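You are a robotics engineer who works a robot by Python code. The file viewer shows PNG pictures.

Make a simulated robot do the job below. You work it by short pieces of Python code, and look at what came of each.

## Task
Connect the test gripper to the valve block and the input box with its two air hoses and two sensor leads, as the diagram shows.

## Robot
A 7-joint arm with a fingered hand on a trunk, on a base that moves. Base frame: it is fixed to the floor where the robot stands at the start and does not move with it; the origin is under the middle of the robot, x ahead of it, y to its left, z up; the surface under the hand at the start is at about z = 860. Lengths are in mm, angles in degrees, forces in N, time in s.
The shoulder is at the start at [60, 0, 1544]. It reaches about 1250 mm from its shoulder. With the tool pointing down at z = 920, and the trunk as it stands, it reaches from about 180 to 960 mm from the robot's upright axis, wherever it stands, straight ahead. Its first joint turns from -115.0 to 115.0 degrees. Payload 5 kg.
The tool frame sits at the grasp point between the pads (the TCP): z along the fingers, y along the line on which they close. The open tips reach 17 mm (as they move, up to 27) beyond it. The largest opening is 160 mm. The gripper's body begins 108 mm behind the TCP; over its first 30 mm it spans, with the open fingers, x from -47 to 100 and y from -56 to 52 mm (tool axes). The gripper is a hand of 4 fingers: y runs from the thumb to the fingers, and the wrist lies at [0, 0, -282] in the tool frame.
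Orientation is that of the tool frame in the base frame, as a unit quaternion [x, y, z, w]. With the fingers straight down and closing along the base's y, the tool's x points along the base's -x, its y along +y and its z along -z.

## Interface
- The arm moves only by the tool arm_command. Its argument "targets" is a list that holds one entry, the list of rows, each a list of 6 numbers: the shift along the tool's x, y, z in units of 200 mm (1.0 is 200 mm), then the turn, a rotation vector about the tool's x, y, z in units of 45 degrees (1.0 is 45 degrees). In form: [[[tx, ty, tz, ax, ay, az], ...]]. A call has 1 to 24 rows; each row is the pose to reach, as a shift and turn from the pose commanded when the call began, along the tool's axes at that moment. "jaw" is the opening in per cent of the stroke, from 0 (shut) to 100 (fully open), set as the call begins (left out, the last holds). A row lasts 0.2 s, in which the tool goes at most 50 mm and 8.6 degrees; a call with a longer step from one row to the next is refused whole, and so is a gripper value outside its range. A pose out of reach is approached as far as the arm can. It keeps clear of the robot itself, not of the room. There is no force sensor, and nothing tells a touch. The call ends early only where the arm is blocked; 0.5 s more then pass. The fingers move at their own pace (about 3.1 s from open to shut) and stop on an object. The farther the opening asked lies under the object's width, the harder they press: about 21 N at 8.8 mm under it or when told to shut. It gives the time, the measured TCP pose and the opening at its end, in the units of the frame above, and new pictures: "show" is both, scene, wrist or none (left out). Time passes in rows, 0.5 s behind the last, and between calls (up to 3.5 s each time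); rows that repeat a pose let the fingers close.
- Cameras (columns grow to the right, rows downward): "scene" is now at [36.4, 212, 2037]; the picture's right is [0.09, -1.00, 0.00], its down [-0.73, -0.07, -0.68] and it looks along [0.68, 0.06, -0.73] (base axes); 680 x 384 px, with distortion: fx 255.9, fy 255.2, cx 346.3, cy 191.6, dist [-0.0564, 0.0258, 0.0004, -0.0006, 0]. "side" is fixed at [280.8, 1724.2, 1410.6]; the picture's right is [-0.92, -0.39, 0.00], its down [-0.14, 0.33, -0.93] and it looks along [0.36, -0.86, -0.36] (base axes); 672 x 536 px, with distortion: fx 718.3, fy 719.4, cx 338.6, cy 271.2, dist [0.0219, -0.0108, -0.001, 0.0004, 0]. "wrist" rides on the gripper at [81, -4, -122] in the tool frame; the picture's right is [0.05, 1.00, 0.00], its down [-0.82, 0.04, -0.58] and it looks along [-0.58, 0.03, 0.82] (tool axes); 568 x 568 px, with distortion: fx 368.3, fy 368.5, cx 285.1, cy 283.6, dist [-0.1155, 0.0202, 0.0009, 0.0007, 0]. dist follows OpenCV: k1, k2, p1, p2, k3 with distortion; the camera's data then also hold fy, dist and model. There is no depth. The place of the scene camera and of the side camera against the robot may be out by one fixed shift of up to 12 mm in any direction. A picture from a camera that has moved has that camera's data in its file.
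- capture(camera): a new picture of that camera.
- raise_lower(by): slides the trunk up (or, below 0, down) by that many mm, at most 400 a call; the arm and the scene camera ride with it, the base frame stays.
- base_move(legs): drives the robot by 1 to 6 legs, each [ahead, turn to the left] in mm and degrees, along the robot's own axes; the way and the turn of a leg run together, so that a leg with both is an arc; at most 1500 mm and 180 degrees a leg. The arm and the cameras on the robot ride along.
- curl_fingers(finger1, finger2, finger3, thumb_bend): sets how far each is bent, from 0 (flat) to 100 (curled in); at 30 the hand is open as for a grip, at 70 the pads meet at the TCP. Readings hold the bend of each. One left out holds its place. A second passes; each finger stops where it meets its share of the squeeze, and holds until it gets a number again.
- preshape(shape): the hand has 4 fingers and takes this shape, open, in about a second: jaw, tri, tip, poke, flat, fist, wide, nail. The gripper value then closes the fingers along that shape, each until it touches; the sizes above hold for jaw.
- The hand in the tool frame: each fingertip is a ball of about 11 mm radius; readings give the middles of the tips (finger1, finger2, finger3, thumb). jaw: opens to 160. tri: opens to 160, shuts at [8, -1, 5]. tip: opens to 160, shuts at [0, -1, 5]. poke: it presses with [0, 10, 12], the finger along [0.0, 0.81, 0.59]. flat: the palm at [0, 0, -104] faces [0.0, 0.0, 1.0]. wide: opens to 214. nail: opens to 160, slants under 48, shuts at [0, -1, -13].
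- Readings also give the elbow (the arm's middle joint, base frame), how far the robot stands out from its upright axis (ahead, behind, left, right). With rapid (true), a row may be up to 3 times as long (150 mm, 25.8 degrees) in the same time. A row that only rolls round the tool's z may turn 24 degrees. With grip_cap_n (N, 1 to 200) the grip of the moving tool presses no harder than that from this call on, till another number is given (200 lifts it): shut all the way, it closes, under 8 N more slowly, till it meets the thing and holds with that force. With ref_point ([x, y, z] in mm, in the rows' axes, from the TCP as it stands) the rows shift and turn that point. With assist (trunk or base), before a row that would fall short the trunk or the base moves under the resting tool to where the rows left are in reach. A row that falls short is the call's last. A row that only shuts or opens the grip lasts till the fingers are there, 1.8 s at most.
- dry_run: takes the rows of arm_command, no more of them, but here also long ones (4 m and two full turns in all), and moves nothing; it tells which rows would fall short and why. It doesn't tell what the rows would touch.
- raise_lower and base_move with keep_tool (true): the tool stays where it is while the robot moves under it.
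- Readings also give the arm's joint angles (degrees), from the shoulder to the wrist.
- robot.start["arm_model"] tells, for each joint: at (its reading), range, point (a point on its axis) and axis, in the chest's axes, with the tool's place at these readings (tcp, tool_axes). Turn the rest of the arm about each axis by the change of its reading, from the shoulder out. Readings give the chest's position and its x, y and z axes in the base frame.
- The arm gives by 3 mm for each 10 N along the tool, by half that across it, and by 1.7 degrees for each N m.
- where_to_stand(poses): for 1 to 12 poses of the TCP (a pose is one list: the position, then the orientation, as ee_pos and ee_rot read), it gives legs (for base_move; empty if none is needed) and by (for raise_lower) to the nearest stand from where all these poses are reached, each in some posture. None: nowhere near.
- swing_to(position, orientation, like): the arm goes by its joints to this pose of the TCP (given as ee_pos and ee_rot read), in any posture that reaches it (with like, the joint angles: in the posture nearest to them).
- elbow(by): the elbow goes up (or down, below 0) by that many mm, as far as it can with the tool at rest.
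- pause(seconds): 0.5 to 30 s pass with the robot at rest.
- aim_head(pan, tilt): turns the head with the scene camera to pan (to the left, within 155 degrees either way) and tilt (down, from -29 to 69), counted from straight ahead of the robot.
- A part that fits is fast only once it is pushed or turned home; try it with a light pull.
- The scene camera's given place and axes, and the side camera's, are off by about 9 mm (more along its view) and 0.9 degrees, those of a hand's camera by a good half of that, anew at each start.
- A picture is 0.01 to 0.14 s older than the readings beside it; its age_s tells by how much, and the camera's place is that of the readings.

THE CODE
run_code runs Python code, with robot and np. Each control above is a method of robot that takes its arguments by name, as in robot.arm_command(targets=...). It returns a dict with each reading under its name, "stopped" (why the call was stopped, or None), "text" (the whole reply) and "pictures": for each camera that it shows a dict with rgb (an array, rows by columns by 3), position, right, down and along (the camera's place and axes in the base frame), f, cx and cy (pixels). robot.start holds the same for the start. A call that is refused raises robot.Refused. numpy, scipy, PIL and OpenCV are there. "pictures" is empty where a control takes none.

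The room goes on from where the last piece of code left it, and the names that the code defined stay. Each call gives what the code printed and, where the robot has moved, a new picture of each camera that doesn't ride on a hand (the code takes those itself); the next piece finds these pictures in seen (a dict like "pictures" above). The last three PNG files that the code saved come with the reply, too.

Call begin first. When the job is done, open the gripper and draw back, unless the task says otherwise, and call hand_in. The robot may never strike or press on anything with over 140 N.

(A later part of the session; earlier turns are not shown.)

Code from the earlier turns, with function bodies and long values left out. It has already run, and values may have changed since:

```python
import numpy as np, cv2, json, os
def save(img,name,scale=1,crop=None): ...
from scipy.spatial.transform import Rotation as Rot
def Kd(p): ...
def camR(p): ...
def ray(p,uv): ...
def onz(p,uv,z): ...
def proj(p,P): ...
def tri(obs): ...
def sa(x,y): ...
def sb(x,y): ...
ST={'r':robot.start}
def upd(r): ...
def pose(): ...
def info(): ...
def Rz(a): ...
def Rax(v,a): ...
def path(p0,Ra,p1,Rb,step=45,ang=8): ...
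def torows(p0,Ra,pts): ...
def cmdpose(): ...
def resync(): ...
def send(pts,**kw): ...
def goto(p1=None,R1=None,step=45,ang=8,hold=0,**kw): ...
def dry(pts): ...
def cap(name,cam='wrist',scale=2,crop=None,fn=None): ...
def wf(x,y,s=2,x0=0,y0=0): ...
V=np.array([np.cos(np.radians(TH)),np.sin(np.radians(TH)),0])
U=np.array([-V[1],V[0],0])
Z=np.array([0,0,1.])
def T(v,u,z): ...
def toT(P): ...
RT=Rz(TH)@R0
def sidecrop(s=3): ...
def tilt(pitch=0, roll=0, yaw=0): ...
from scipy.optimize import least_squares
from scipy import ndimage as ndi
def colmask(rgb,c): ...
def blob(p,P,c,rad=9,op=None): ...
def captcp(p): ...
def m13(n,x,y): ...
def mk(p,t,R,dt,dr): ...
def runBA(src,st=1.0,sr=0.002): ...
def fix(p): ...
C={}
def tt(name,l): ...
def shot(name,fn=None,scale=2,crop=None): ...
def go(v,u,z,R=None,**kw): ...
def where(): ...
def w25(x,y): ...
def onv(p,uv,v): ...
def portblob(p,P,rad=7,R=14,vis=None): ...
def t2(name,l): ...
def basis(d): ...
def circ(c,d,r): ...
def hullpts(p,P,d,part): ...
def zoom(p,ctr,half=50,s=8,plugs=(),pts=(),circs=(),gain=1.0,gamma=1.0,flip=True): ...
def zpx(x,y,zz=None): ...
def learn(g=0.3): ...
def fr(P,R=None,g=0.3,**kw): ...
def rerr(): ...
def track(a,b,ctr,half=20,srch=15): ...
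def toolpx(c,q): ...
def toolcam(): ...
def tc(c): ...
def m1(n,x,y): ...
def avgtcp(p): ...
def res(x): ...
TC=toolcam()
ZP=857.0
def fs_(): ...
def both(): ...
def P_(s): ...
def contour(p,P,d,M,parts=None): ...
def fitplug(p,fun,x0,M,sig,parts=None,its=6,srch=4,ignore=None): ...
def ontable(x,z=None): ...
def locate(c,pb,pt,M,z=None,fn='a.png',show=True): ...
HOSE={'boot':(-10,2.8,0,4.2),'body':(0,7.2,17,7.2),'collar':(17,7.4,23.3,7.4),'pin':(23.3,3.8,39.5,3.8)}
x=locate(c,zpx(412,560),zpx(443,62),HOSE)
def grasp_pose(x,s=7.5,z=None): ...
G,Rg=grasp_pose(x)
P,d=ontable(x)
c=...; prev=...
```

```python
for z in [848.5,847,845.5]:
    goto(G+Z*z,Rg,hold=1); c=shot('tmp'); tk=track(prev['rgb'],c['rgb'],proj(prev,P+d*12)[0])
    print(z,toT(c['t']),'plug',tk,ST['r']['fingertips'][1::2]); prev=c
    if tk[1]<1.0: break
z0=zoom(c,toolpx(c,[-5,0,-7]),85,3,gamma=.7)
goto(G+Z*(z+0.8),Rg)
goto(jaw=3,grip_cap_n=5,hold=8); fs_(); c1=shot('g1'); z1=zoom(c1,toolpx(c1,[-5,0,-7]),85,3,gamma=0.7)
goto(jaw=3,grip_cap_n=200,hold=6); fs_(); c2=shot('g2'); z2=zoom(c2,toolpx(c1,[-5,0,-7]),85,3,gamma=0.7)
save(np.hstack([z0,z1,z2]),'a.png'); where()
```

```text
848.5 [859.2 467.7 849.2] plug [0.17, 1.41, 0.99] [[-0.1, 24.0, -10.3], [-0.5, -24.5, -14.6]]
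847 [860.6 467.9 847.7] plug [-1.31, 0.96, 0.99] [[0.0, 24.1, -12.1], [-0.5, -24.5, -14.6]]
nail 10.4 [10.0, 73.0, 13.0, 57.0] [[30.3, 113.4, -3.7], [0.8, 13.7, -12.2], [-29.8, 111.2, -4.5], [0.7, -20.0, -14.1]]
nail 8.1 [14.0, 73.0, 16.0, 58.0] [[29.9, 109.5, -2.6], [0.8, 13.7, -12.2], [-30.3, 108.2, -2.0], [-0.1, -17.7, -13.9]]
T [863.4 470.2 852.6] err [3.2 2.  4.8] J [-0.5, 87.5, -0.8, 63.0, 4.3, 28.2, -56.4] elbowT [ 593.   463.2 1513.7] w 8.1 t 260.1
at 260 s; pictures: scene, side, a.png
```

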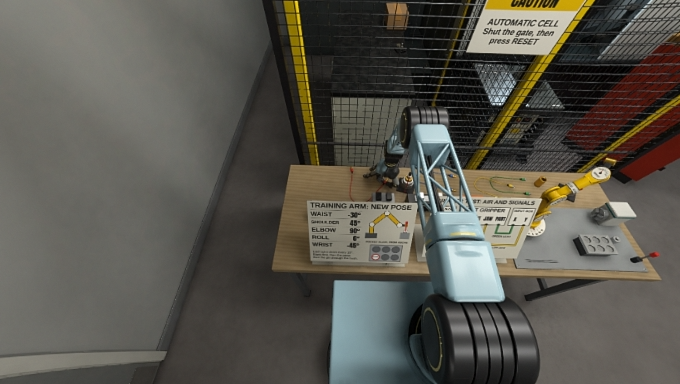

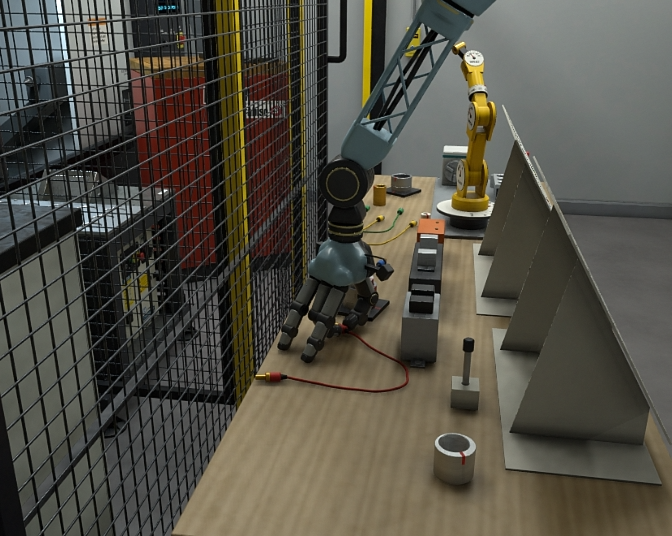

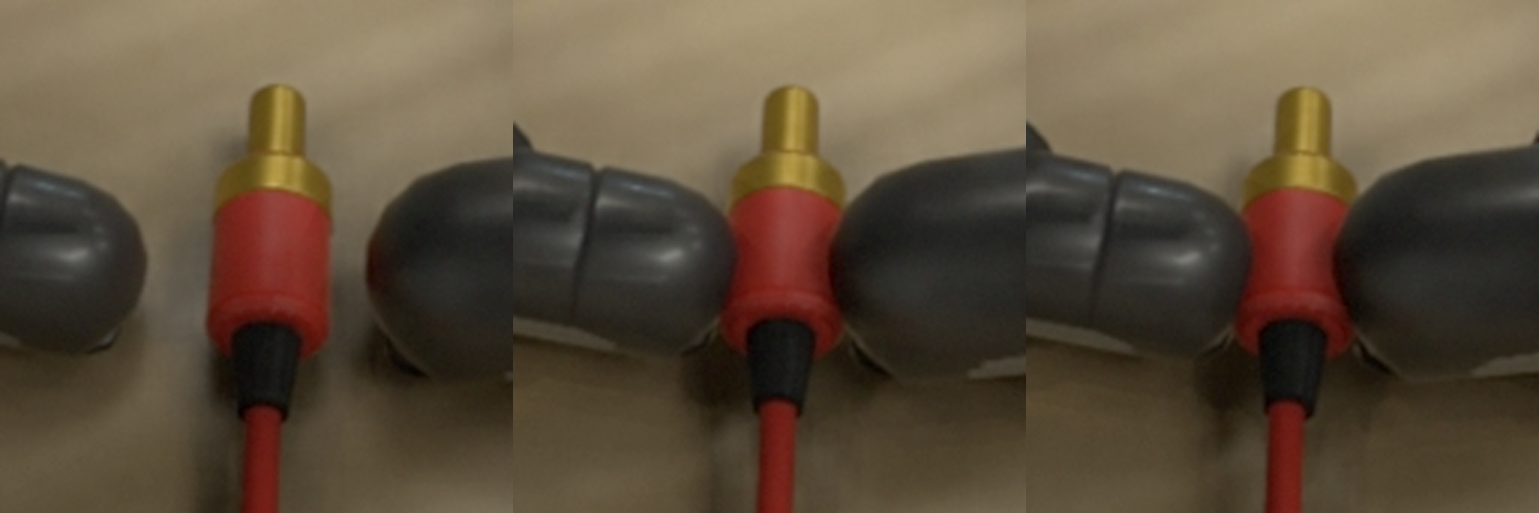

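```python
goto(G+Z*885,Rg,step=6,hold=2); fs_(); where(); c1=shot('g3'); z0=zoom(c1,toolpx(c1,[-5,0,-7]),85,3,gamma=0.7)
upd(robot.curl_fingers(finger1=0,finger3=0)); fs_(); upd(robot.pause(seconds=2)); fs_()
c2=shot('g4'); z1=zoom(c2,toolpx(c2,[-5,0,-7]),85,3,gamma=0.7)
def inhand(x): return np.array(x[:3]), Rot.from_euler('yz',[x[3],x[4]],degrees=True).as_matrix()@np.array([-1,0,0.])
def fithand(c,x0,M,sig=(4,3,1.5,4,4)):
    q=tc(c); x,e=fitplug(q,inhand,x0,M,sig); return x,e
xh,e=fithand(c2,[7.5,-1,-9,0,0],HOSE); print(xh,e)
q=tc(c2); z2=zoom(q,proj(q,[-5,0,-7])[0],85,3,plugs=[(*inhand(xh),HOSE)],gamma=.7)
save(np.hstack([z0,z1,z2]),'a.png')
```

```text
nail 8.1 [16.0, 73.0, 27.0, 58.0] [[30.5, 105.9, 0.0], [-0.5, 12.6, -11.3], [-30.2, 94.5, 3.7], [-0.1, -17.7, -13.9]]
T [859.5 466.5 886.3] err [-0.7 -1.7  1.3] J [-1.6, 83.9, -2.0, 66.5, 4.0, 29.6, -54.7] elbowT [ 594.2  474.3 1546.6] w 8.1 t 262.0
fingers 119.6 [11.0, 73.0, 7.0, 58.0] [[29.7, 112.1, -4.9], [-0.5, 12.6, -11.3], [-30.2, 119.2, -11.0], [-0.1, -17.7, -13.9]]
fingers 123.6 [8.0, 73.0, 2.0, 58.0] [[30.0, 116.3, -7.8], [-0.5, 12.6, -11.3], [-30.0, 122.9, -12.8], [-0.1, -17.7, -13.9]]
[ 5.5 -1.7 -5.9  2.9  0. ] (125, -0.18, 0.44)
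at 265 s; pictures: scene, side, a.png
```

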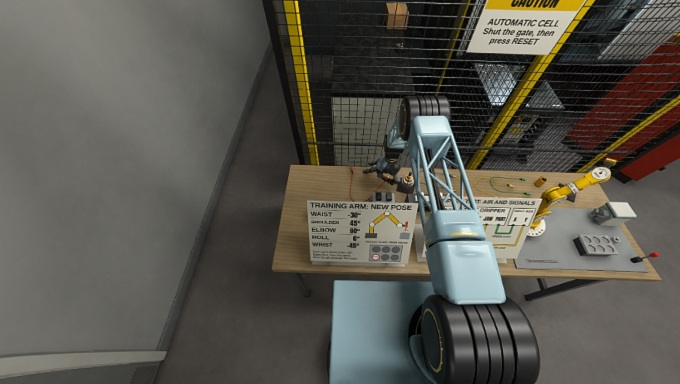

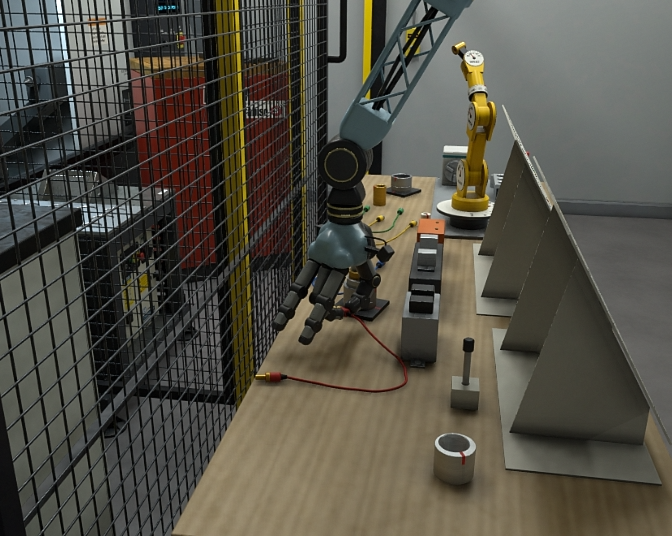

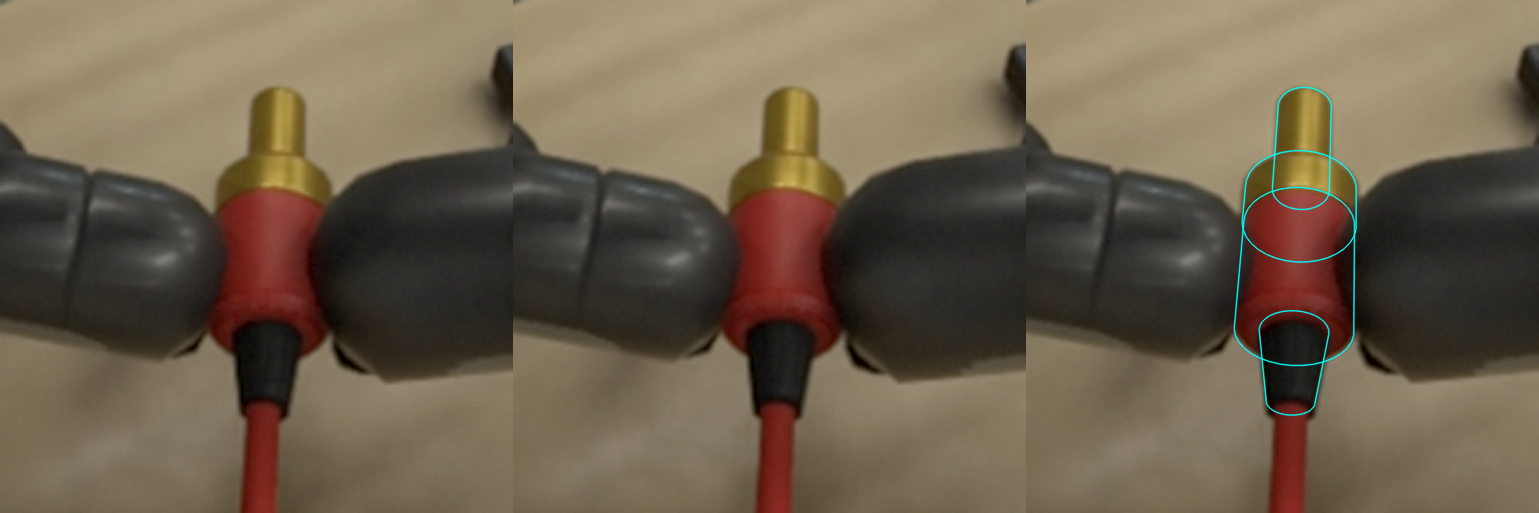

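```python
REF={'c':c2}
def held(c):
    return track(REF['c']['rgb'],c['rgb'],proj(TC,[-2,-1,-7])[0],16,8)
def look(name='tmp',s=1.4,crop=(260,200,560,480),fn='a.png',wait=0):
    if wait: upd(robot.pause(seconds=wait))
    c=shot(name); p=robot.capture(camera='side')['pictures']['side']; ST['side']=p
    a=cv2.resize(c['rgb'][::-1,::-1],None,fx=s,fy=s,interpolation=cv2.INTER_CUBIC); x0,y0,x1,y1=crop; k=a.shape[0]/(y1-y0)
    b=cv2.resize(p['rgb'][y0:y1,x0:x1],(int((x1-x0)*k),a.shape[0]),interpolation=cv2.INTER_CUBIC)
    save(np.hstack([a,b]),fn); print('held',held(c)); where(); return c
fr(G+Z*940,Rg,step=8)
fr(T(840,520,1000),tilt(0,0,-10),step=8,ang=3)
fr(T(810,520,1070),RT,step=8,ang=3)
c=look(wait=2,crop=(250,170,550,450))
```

```text
held [-0.79, -1.01, 0.91]
T [ 809.4  519.4 1069.5] err [-0.5 -0.5 -0.3] J [-1.1, 61.8, 5.0, 89.4, -9.1, 29.4, -77.8] elbowT [ 555.2  470.3 1732.1] w 123.7 t 274.1
at 274 s; pictures: scene, side, a.png
```

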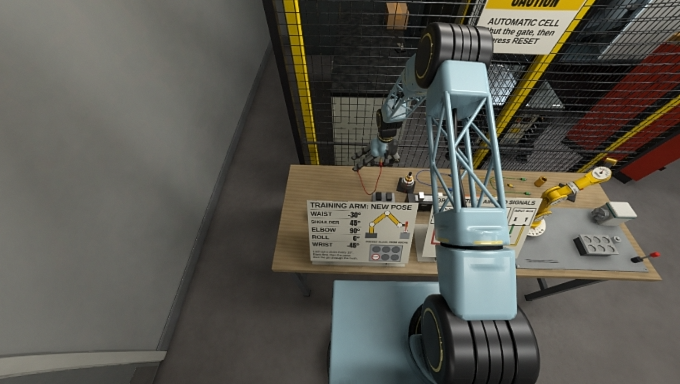

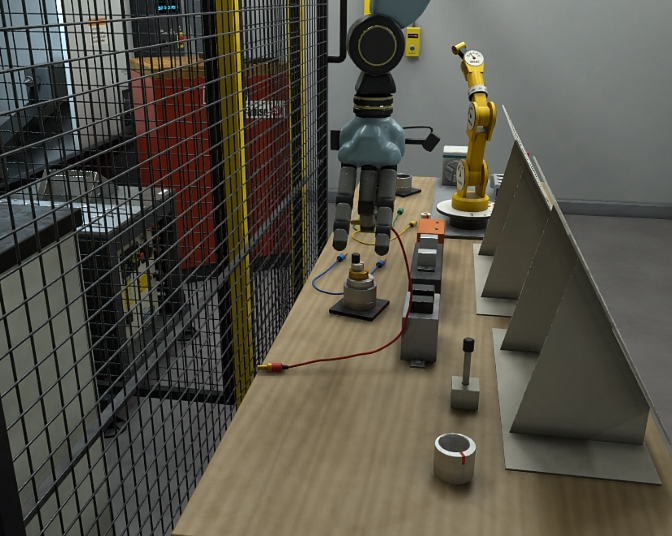

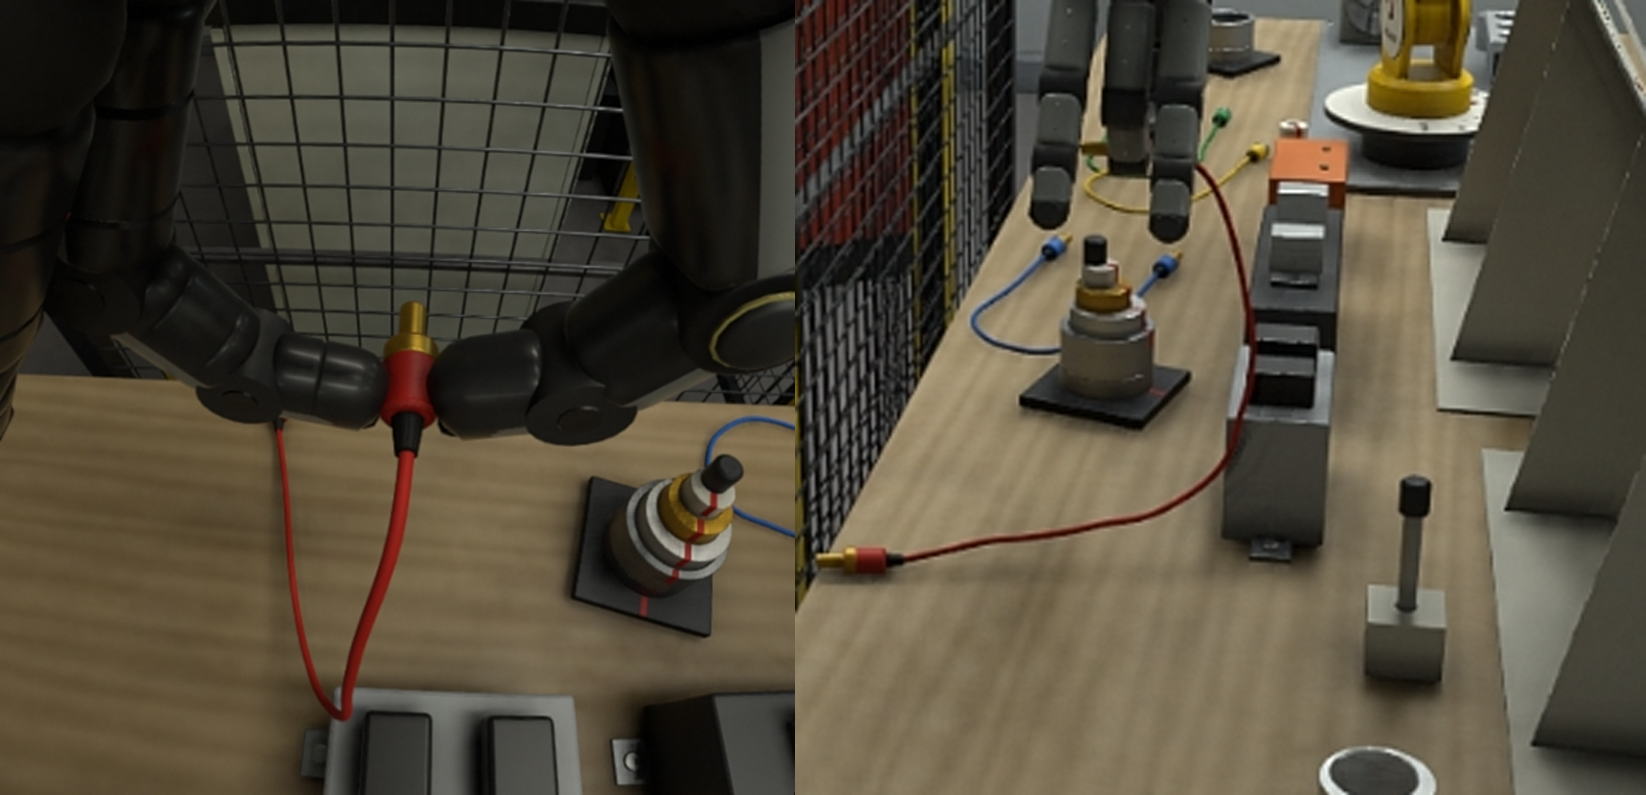

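```python
fr(T(790,555,1070),RT,step=8)
fr(T(700,555,1060),RT,step=7)
c=look(wait=1,crop=(280,170,580,450))
```

```text
held [-0.68, -1.09, 0.92]
T [ 700.2  553.4 1060.6] err [ 0.1 -1.   0.4] J [-6.3, 57.2, 2.9, 106.1, -8.2, 17.0, -73.8] elbowT [ 533.9  512.5 1770.1] w 123.7 t 279.9
at 280 s; pictures: scene, side, a.png
```

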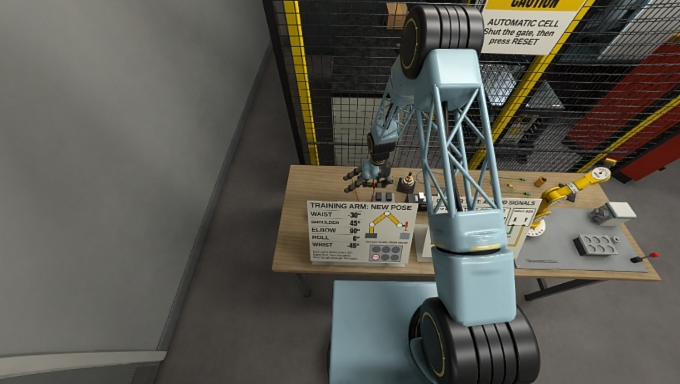

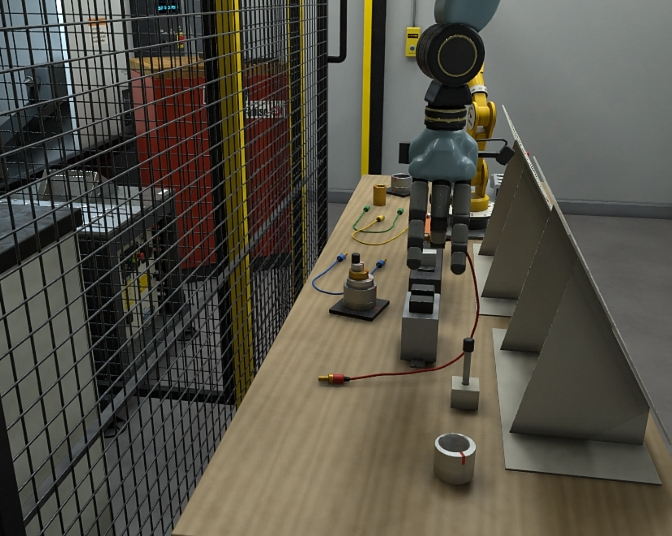

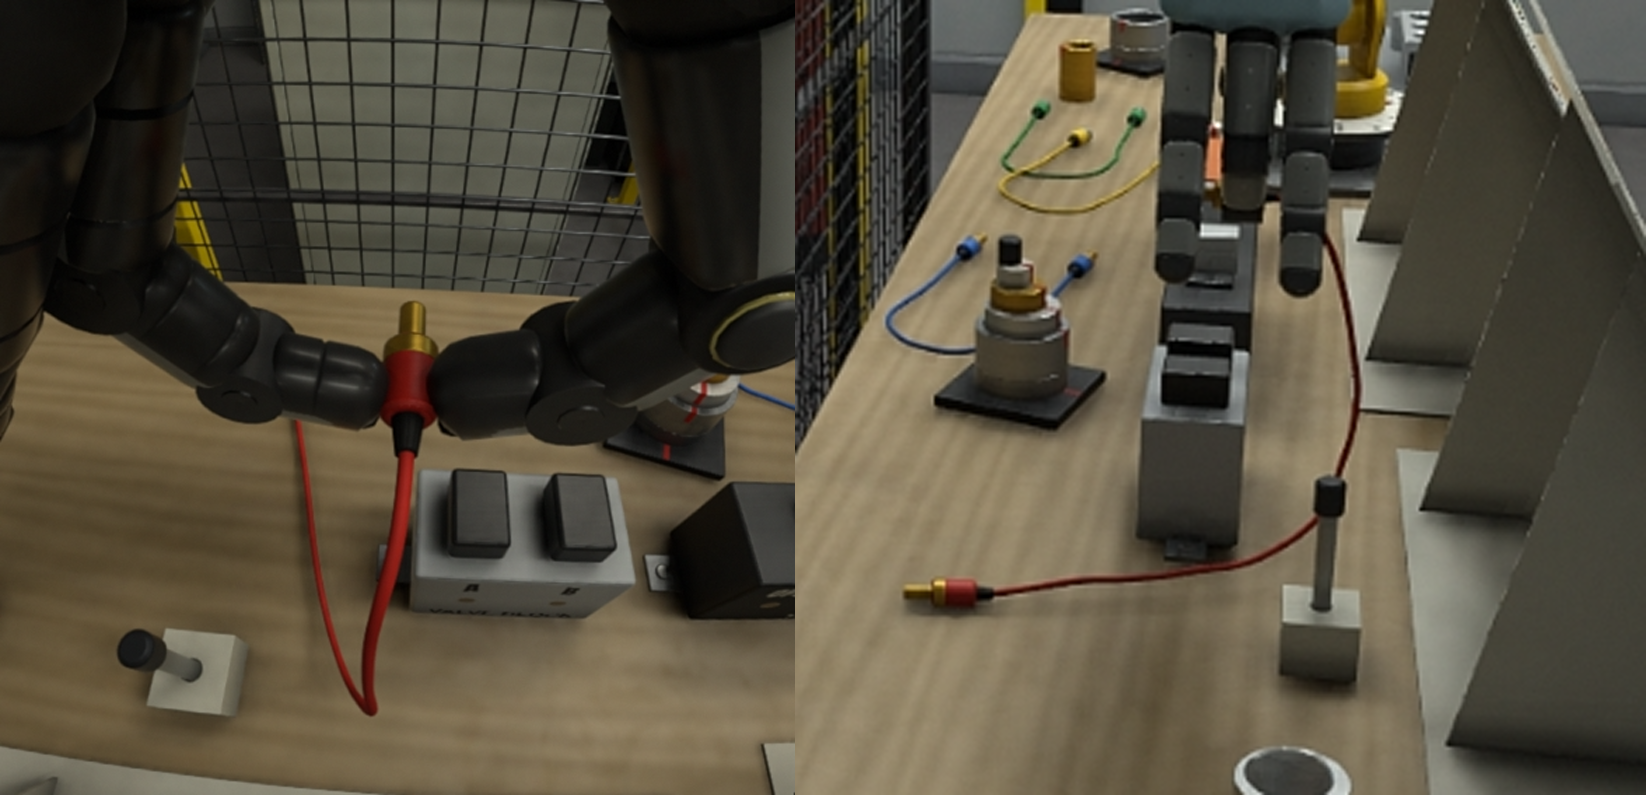

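```python
def hfit(c,x0,M,zfix=None,pfix=None):
    x0=list(x0); sig=[4,3,1.5,4,4]
    if zfix is not None: x0[2]=zfix; sig[2]=0.01
    if pfix is not None: x0[3]=pfix; sig[3]=0.01
    return fithand(c,x0,M,sig)
for zf in [-9,-8,-7,-6,-5]:
    xx,e=hfit(c,xh,HOSE,zfix=zf); b_,d_=inhand(xx); print(xx,e,b_+39.5*d_)
xh,e=hfit(c,xh,HOSE,zfix=-7,pfix=1); b_,d_=inhand(xh); TIP=b_+39.5*d_; print(xh,e,TIP)
def at(v,u,z,R): return T(v,u,z)-R@TIP
RI=tilt(0,4,0)
fr(T(668,545,1000),RI,step=7)
fr(at(682,525,950,RI),RI,step=6)
fr(at(680,516,905,RI),RI,step=5)
fr(at(680,516,891,RI),RI,step=4)
c=look('A0',s=1.6,wait=1,crop=(330,240,560,480))
```

```text
[ 6.7 -1.8 -9.   5.2 -0.1] (121, -0.0, 0.46) [-32.6  -1.7  -5.4]
[ 6.3 -1.8 -8.   4.3 -0.1] (123, -0.01, 0.48) [-33.1  -1.7  -5.1]
[ 5.9 -1.8 -7.   3.4 -0.2] (126, 0.03, 0.49) [-33.6  -1.6  -4.7]
[ 5.4 -1.8 -6.   2.4 -0.2] (127, -0.02, 0.49) [-34.   -1.7  -4.3]
[ 4.9 -1.8 -5.   1.5 -0.2] (129, -0.0, 0.5) [-34.6  -1.7  -4. ]
[ 6.3 -1.8 -7.   1.   0. ] (125, 0.02, 0.48) [-33.2  -1.8  -6.3]
held [-1.03, 0.12, 0.95]
T [647.  518.3 885. ] err [0.2 0.  0.2] J [0.2, 75.1, 4.6, 102.6, -11.8, 2.2, -76.3] elbowT [ 582.8  460.  1622.3] w 123.7 t 289.6
at 290 s; pictures: scene, side, a.png
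```

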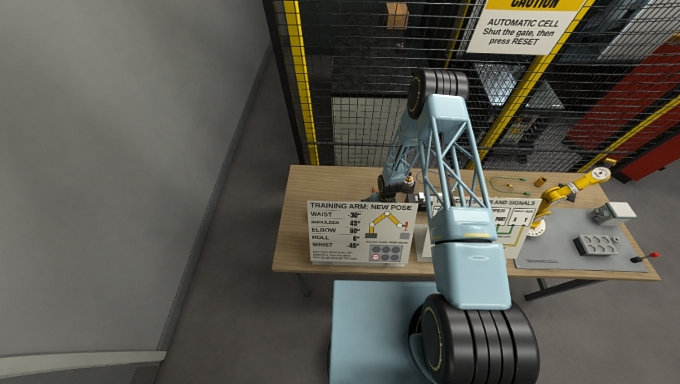

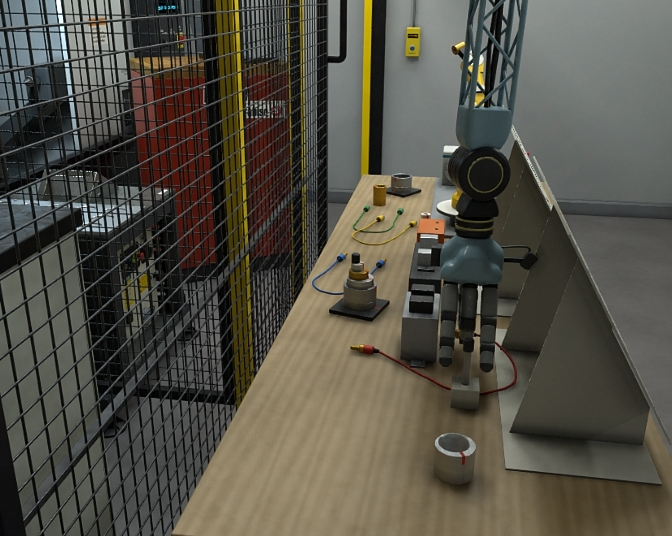

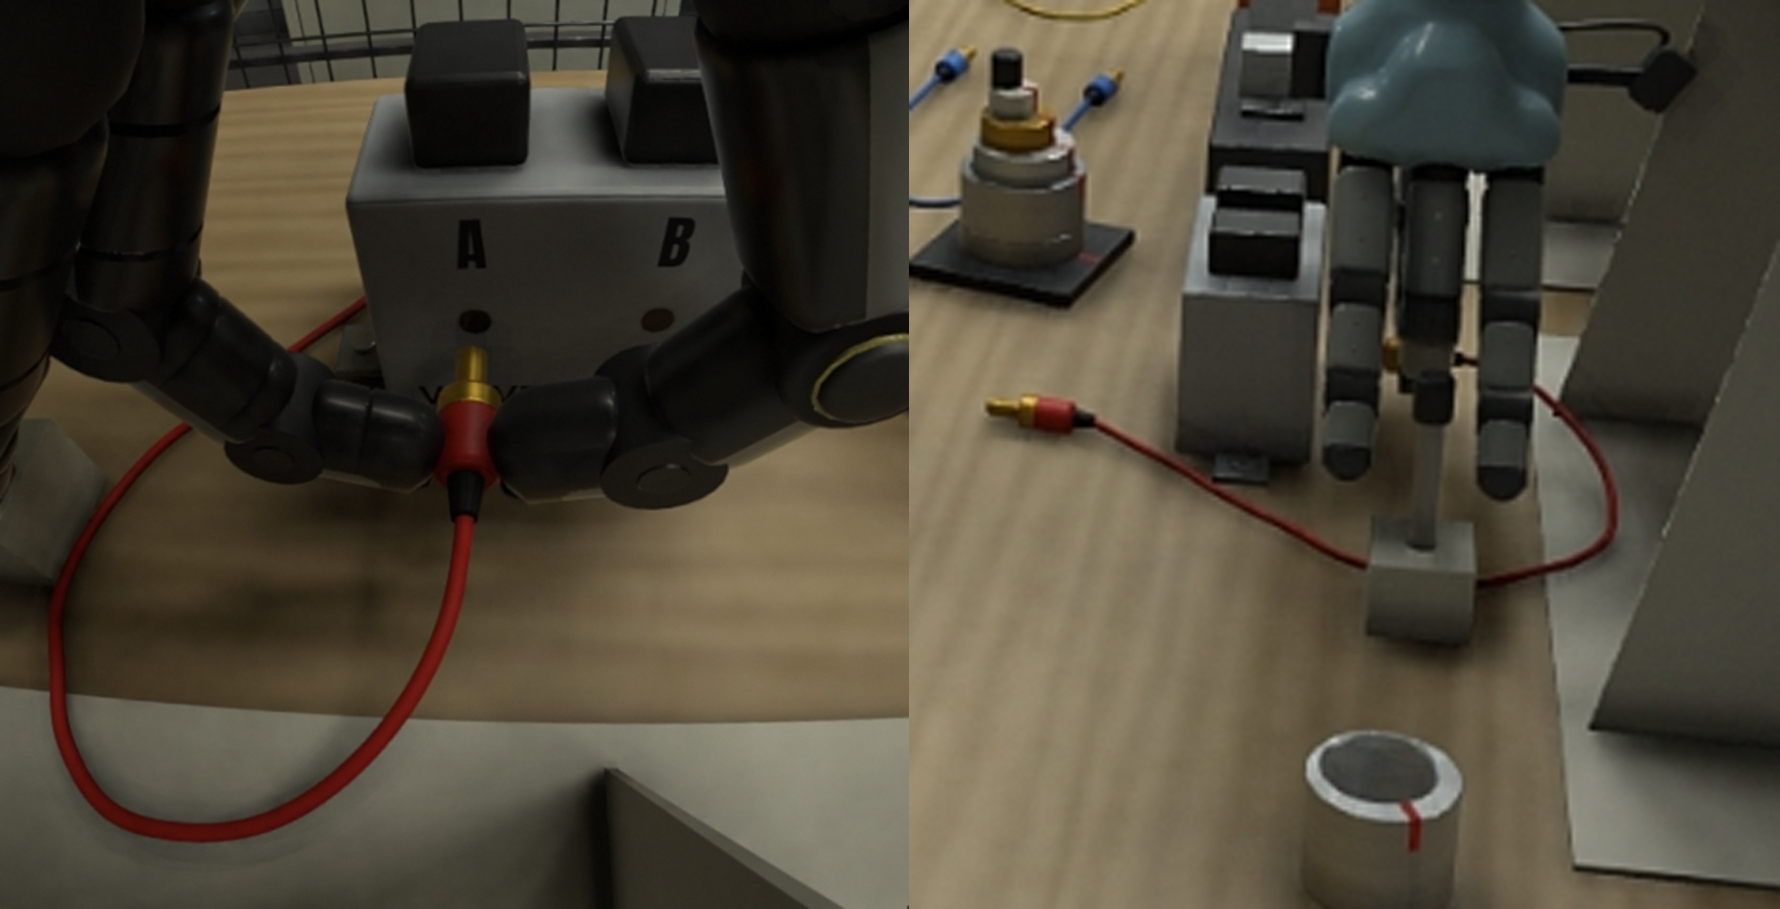

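```python
def portfit(c,P,r=4.3,srch=3):
    # fit a circle on the face plane to the hole's outline; returns centre (on plane v of P) and radius
    lab=cv2.GaussianBlur(cv2.cvtColor((c['rgb']/255.).astype('f4'),cv2.COLOR_RGB2Lab),(0,0),0.6); P=np.array(P,float); v0=P@V
    for it in range(4):
        q=proj(c,circ(P,V,r)); n=q-q.mean(0); n/=np.linalg.norm(n,axis=1)[:,None]
        w_=srch if it<2 else 1.5; off=np.arange(-w_,w_+.01,.2); g=q[:,None]+n[:,None]*off[None,:,None]
        sm=lambda g:np.stack([ndi.map_coordinates(lab[...,i],[g[...,1],g[...,0]],order=1,mode='nearest') for i in range(3)],-1)
        gr=np.linalg.norm(sm(g+n[:,None]*.6)-sm(g-n[:,None]*.6),axis=2); j=gr.argmax(1)
        E=np.array([toT(onv(c,e,v0))[1:] for e in q+n*off[j][:,None]])
        s=least_squares(lambda x:np.linalg.norm(E-x[:2],axis=1)-x[2],[*toT(P)[1:],r],loss='soft_l1',f_scale=.2)
        P=T(v0,*s.x[:2]); r=s.x[2]
    return P,round(r,2),round(float(np.median(abs(s.fun))),2)
c=C['A0']
pa,ra,ea=portfit(c,onv(c,wf(475,321,1.6),692.5)); pb,rb,eb=portfit(c,onv(c,wf(657,320,1.6),692.5))
print(toT(pa),ra,ea,toT(pb),rb,eb,np.linalg.norm(pa-pb))
xx,e=hfit(c,xh,HOSE,zfix=-7); print(xx,e)
b_,d_=inhand(xx); Pw=c['t']+c['R']@b_; dw=c['R']@d_; print('tip',toT(Pw+39.5*dw),'dir',np.round(toT(dw),3).tolist())
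save(np.hstack([zoom(c,proj(c,pa-V*16)[0],65,5.5,gamma=.6),zoom(c,proj(c,pa-V*16)[0],65,5.5,plugs=[(Pw,dw,HOSE)],circs=[(pa,V,ra)],gamma=.6)]),'a.png')
```

```text
[692.5 515.5 890.1] 4.51 0.06 [692.5 465.2 890.2] 4.47 0.1 50.25858981245803
[ 6.4 -1.8 -7.   3.2  0. ] (126, -0.01, 0.48)
tip [679.5 516.  889.7] dir [0.999, -0.002, -0.054]
at 290 s; pictures: a.png
```

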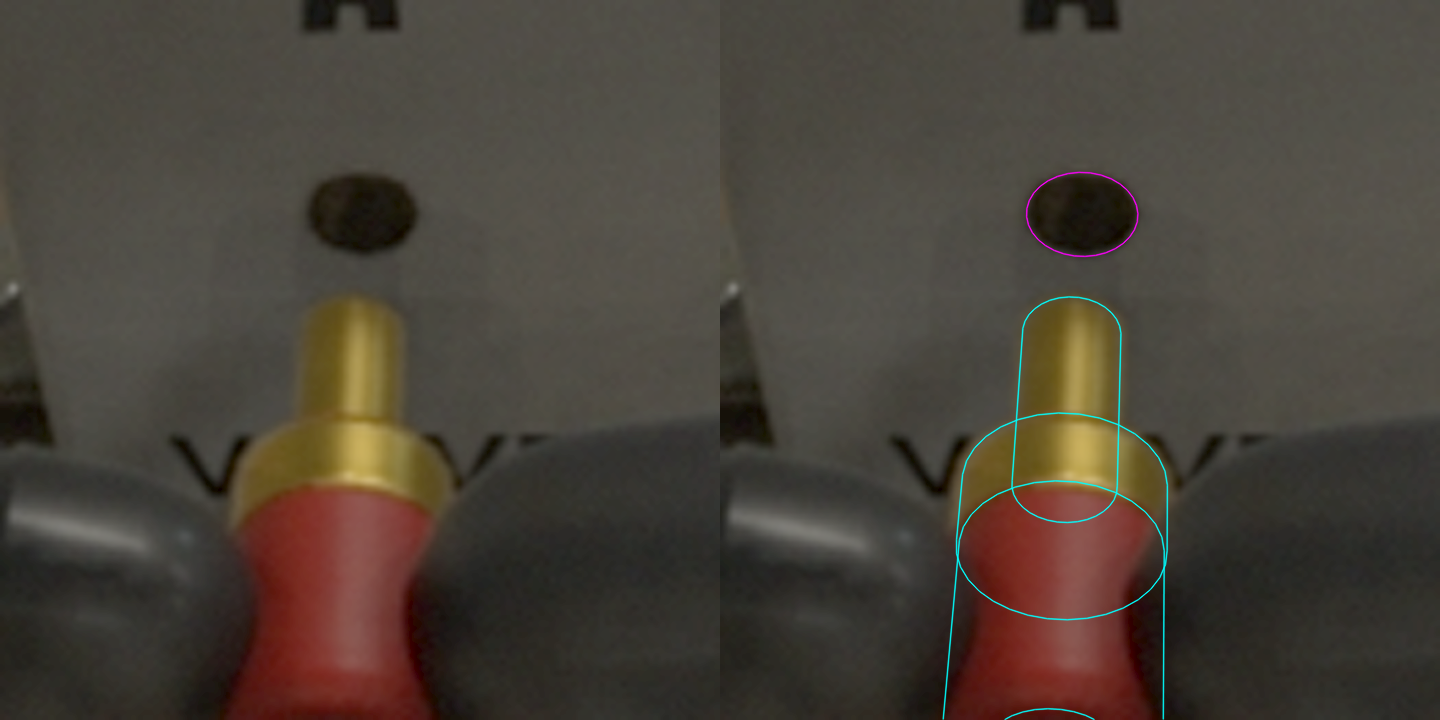

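```python
def facegrid(u0,u1,z0,z1,v=692.5,st=0.4):
    uu,zz=np.meshgrid(np.arange(u0,u1,st),np.arange(z0,z1,st)); return (v*V+uu[...,None]*U+zz[...,None]*Z)
def rect(c,Gd,sh=np.zeros(3)):
    uv=proj(c,Gd.reshape(-1,3)+sh); g=cv2.GaussianBlur(c['rgb'].astype('f4').mean(2),(0,0),0.7)
    a=ndi.map_coordinates(g,[uv[:,1],uv[:,0]],order=1,mode='nearest').reshape(Gd.shape[:2]); a=a-ndi.gaussian_filter(a,8); return a/(a.std()+1e-6)
FACE={}
def setface(c,port,patches):
    FACE.update(c=c,port=np.array(port),G=[facegrid(*p) for p in patches]); FACE['ref']=[rect(c,g) for g in FACE['G']]
def faceshift(c):
    # shift of the face as seen in picture c, against the reference picture
    best=None
    def rs(x): 
        sh=T(*x); return np.r_[np.concatenate([(rect(c,g,sh)-r).ravel() for g,r in zip(FACE['G'],FACE['ref'])]),x*0.5]
    x0=min([np.array([0,a,b],float) for a in(-1.5,0,1.5) for b in (-2,0,2)],key=lambda x:(rs(x)**2).sum())
    s=least_squares(rs,x0+1e-3,loss='soft_l1',f_scale=.4,diff_step=None,x_scale=1,jac=lambda x:np.array([(rs(x+d)-rs(x-d))/0.2 for d in np.eye(3)*.1]).T,max_nfev=15)
    return T(*s.x),round(float(np.sqrt(np.mean(s.fun**2))),2)
def status(name='tmp',M=None):
    c=shot(name); sh,q=faceshift(c); tip=c['t']+c['R']@TIP; e=toT(tip-(FACE['port']+sh)); h=held(c); hp=track(REF['c']['rgb'],c['rgb'],proj(TC,[12,-1.5,-7])[0],12,14)
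    print('cmd tip',toT(cmdpose()[0]+cmdpose()[1]@TIP-FACE['port']),'| seen tip-port',np.round(e,2).tolist(),q,'| held',h,'boot',hp,rerr())
    c['port']=FACE['port']+sh; c['e']=e; return c
def nudge(dv=0,du=0,dz=0,step=2,hold=1,**kw): return goto(cmdpose()[0]+T(dv,du,dz),None,step=step,hold=hold,**kw)
def show(c,fn='a.png',M=HOSE):
    Pw=c['t']+c['R']@b_; dw=c['R']@d_; ctr=proj(c,c['t']+c['R']@np.array([-14,-1,-7]))[0]
    save(np.hstack([zoom(c,ctr,85,4,gamma=.6),zoom(c,ctr,85,4,plugs=[(Pw,dw,M)],circs=[(c['port'],V,4.5)],gamma=.6)]),fn)
xh,e=hfit(c,xh,HOSE,zfix=-7,pfix=2); b_,d_=inhand(xh); TIP=b_+39.5*d_; print(TIP); REF['c']=c
setface(c,pa,[(507,526,901,921),(457,475,901,921)])
c=status()
nudge(7,-c['e'][1],-c['e'][2]); c=status()
nudge(-c['e'][0]-1.5,-c['e'][1],-c['e'][2]); c=status(); show(c)
```

```text
[-32.6  -1.8  -5.6]
cmd tip [-13.1   0.5   0.1] | seen tip-port [-13.41, 0.46, 0.34] 0.05 | held [0.01, -0.01, 1.0] boot [0.03, -0.1, 0.99] [0.03, -0.02, -0.22]
cmd tip [-6.1  0.  -0.2] | seen tip-port [-6.6, 0.02, -0.27] 0.15 | held [-0.09, 0.13, 0.99] boot [0.1, -0.38, 0.98] [0.03, -0.02, -0.22]
cmd tip [-1.  0.  0.] | seen tip-port [-1.35, -0.16, 0.29] 0.19 | held [-0.15, 0.01, 0.99] boot [0.12, 0.13, 0.97] [0.03, -0.02, -0.22]
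at 292 s; pictures: scene, side, a.png
```

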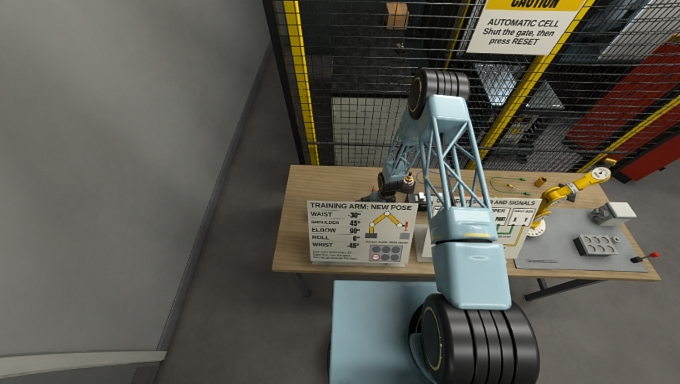

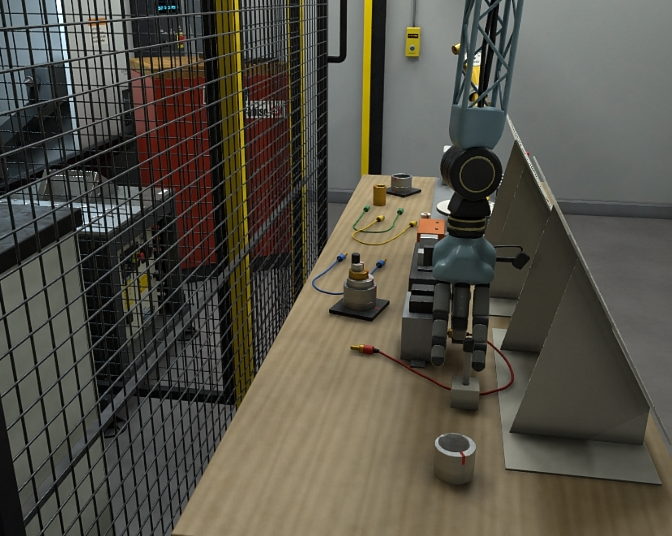

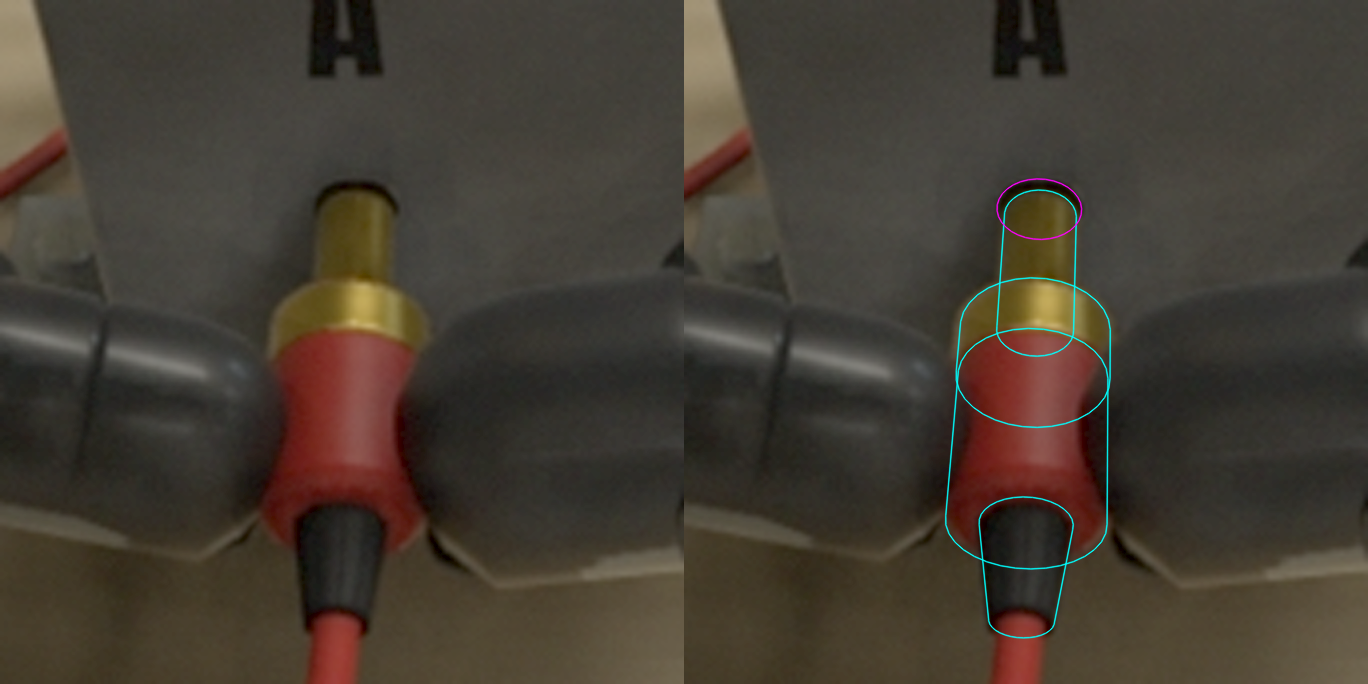

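```python
for i in range(4):
    nudge(1.5,0,0); c=status()
    h=held(c)
    if max(abs(h[0]),abs(h[1]))>2.5: break
show(c)
```

```text
cmd tip [0.5 0.  0. ] | seen tip-port [-0.07, 0.11, -0.01] 0.22 | held [-0.12, -0.02, 0.99] boot [0.07, 0.12, 0.97] [0.03, -0.02, -0.22]
cmd tip [2. 0. 0.] | seen tip-port [1.49, 0.26, -0.21] 0.26 | held [-0.07, -0.13, 0.99] boot [0.13, 0.05, 0.96] [0.03, -0.02, -0.22]
cmd tip [3.5 0.  0. ] | seen tip-port [2.6, 0.28, -0.32] 0.29 | held [-0.06, -0.35, 0.99] boot [0.31, -0.35, 0.94] [0.03, -0.02, -0.22]
cmd tip [5. 0. 0.] | seen tip-port [3.83, 0.27, 0.3] 0.34 | held [-0.08, -0.34, 0.99] boot [0.33, -0.34, 0.94] [0.03, -0.02, -0.22]
at 294 s; pictures: scene, side, a.png
```

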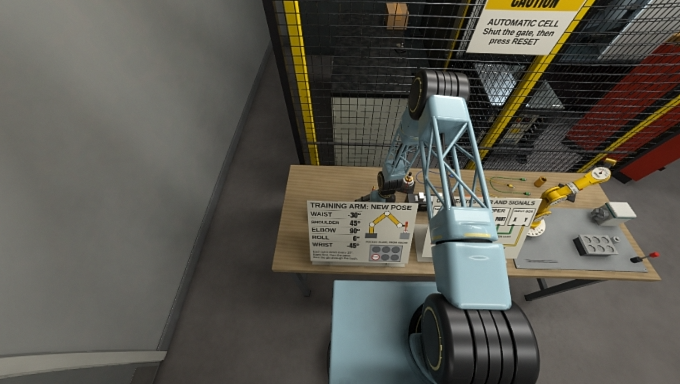

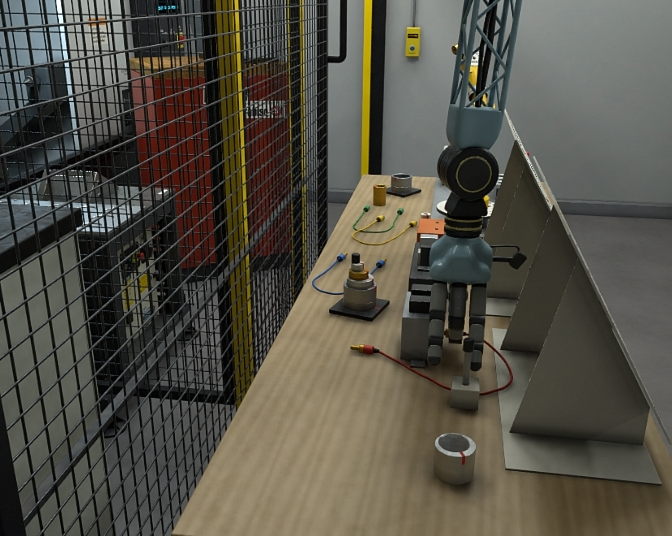

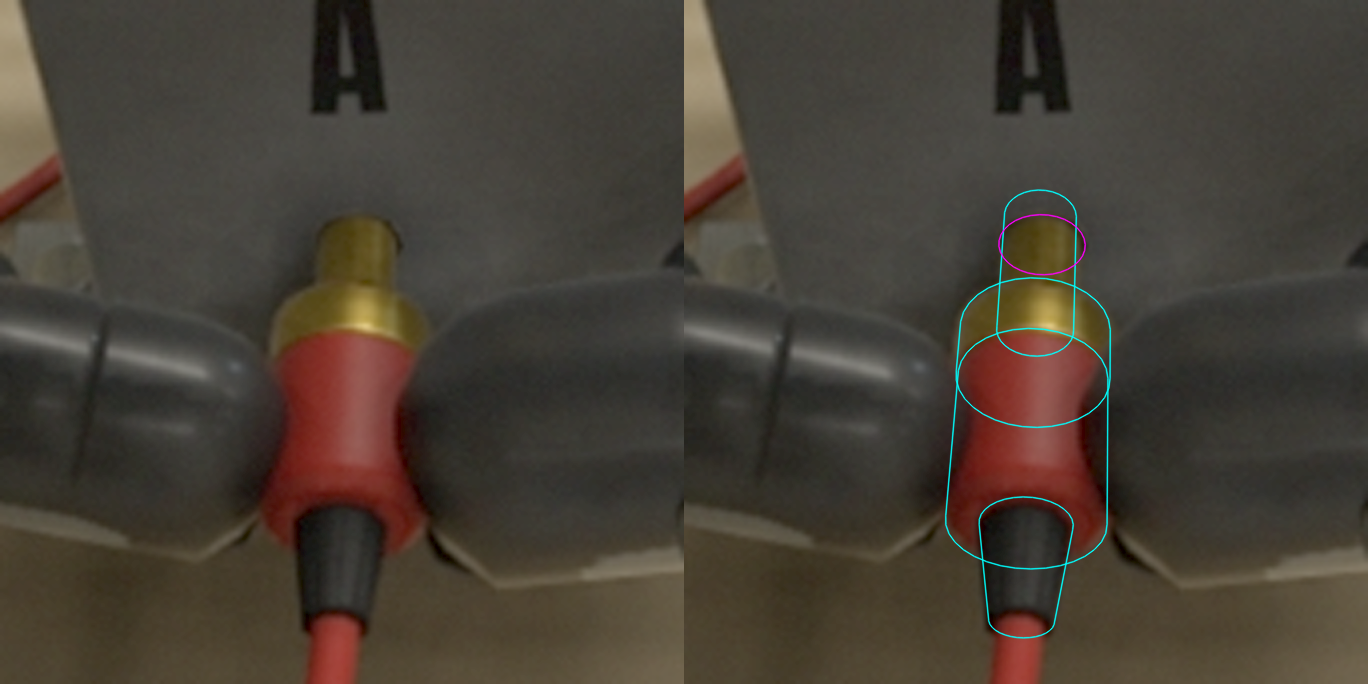

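```python
for i in range(8):
    nudge(1.8,-0.04,-0.08); c=status()
    h=held(c); lag=toT(cmdpose()[0]+cmdpose()[1]@TIP-FACE['port'])[0]-c['e'][0]
    if max(abs(h[0]),abs(h[1]))>3 or lag>4: break
show(c); fs_()
```

```text
cmd tip [ 6.8 -0.  -0. ] | seen tip-port [4.83, 0.35, 0.16] 0.39 | held [0.03, -0.76, 0.99] boot [0.38, -0.46, 0.93] [0.03, -0.02, -0.22]
cmd tip [ 8.6 -0.1 -0.1] | seen tip-port [7.44, 0.39, 0.1] 0.55 | held [0.02, -0.8, 0.99] boot [0.44, -0.76, 0.92] [0.01, -0.13, -0.34]
cmd tip [10.4 -0.1 -0.2] | seen tip-port [9.04, -0.27, 0.03] 0.7 | held [0.1, -1.03, 0.99] boot [-0.11, -0.85, 0.93] [0.01, -0.13, -0.23]
cmd tip [12.2 -0.1 -0.3] | seen tip-port [10.25, -0.03, 0.34] 0.8 | held [0.12, -1.56, 0.98] boot [0.11, -0.94, 0.93] [0.01, -0.13, -0.23]
cmd tip [14.  -0.2 -0.4] | seen tip-port [12.26, 0.16, 0.86] 0.9 | held [0.35, -8.0, 0.85] boot [-0.6, -11.28, 0.91] [0.01, -0.13, -0.23]
fingers 123.6 [8.0, 74.0, 2.0, 58.0] [[30.0, 116.3, -7.8], [-0.5, 12.6, -11.3], [-30.0, 122.9, -12.8], [-0.1, -17.7, -13.9]]
at 296 s; pictures: scene, side, a.png
```

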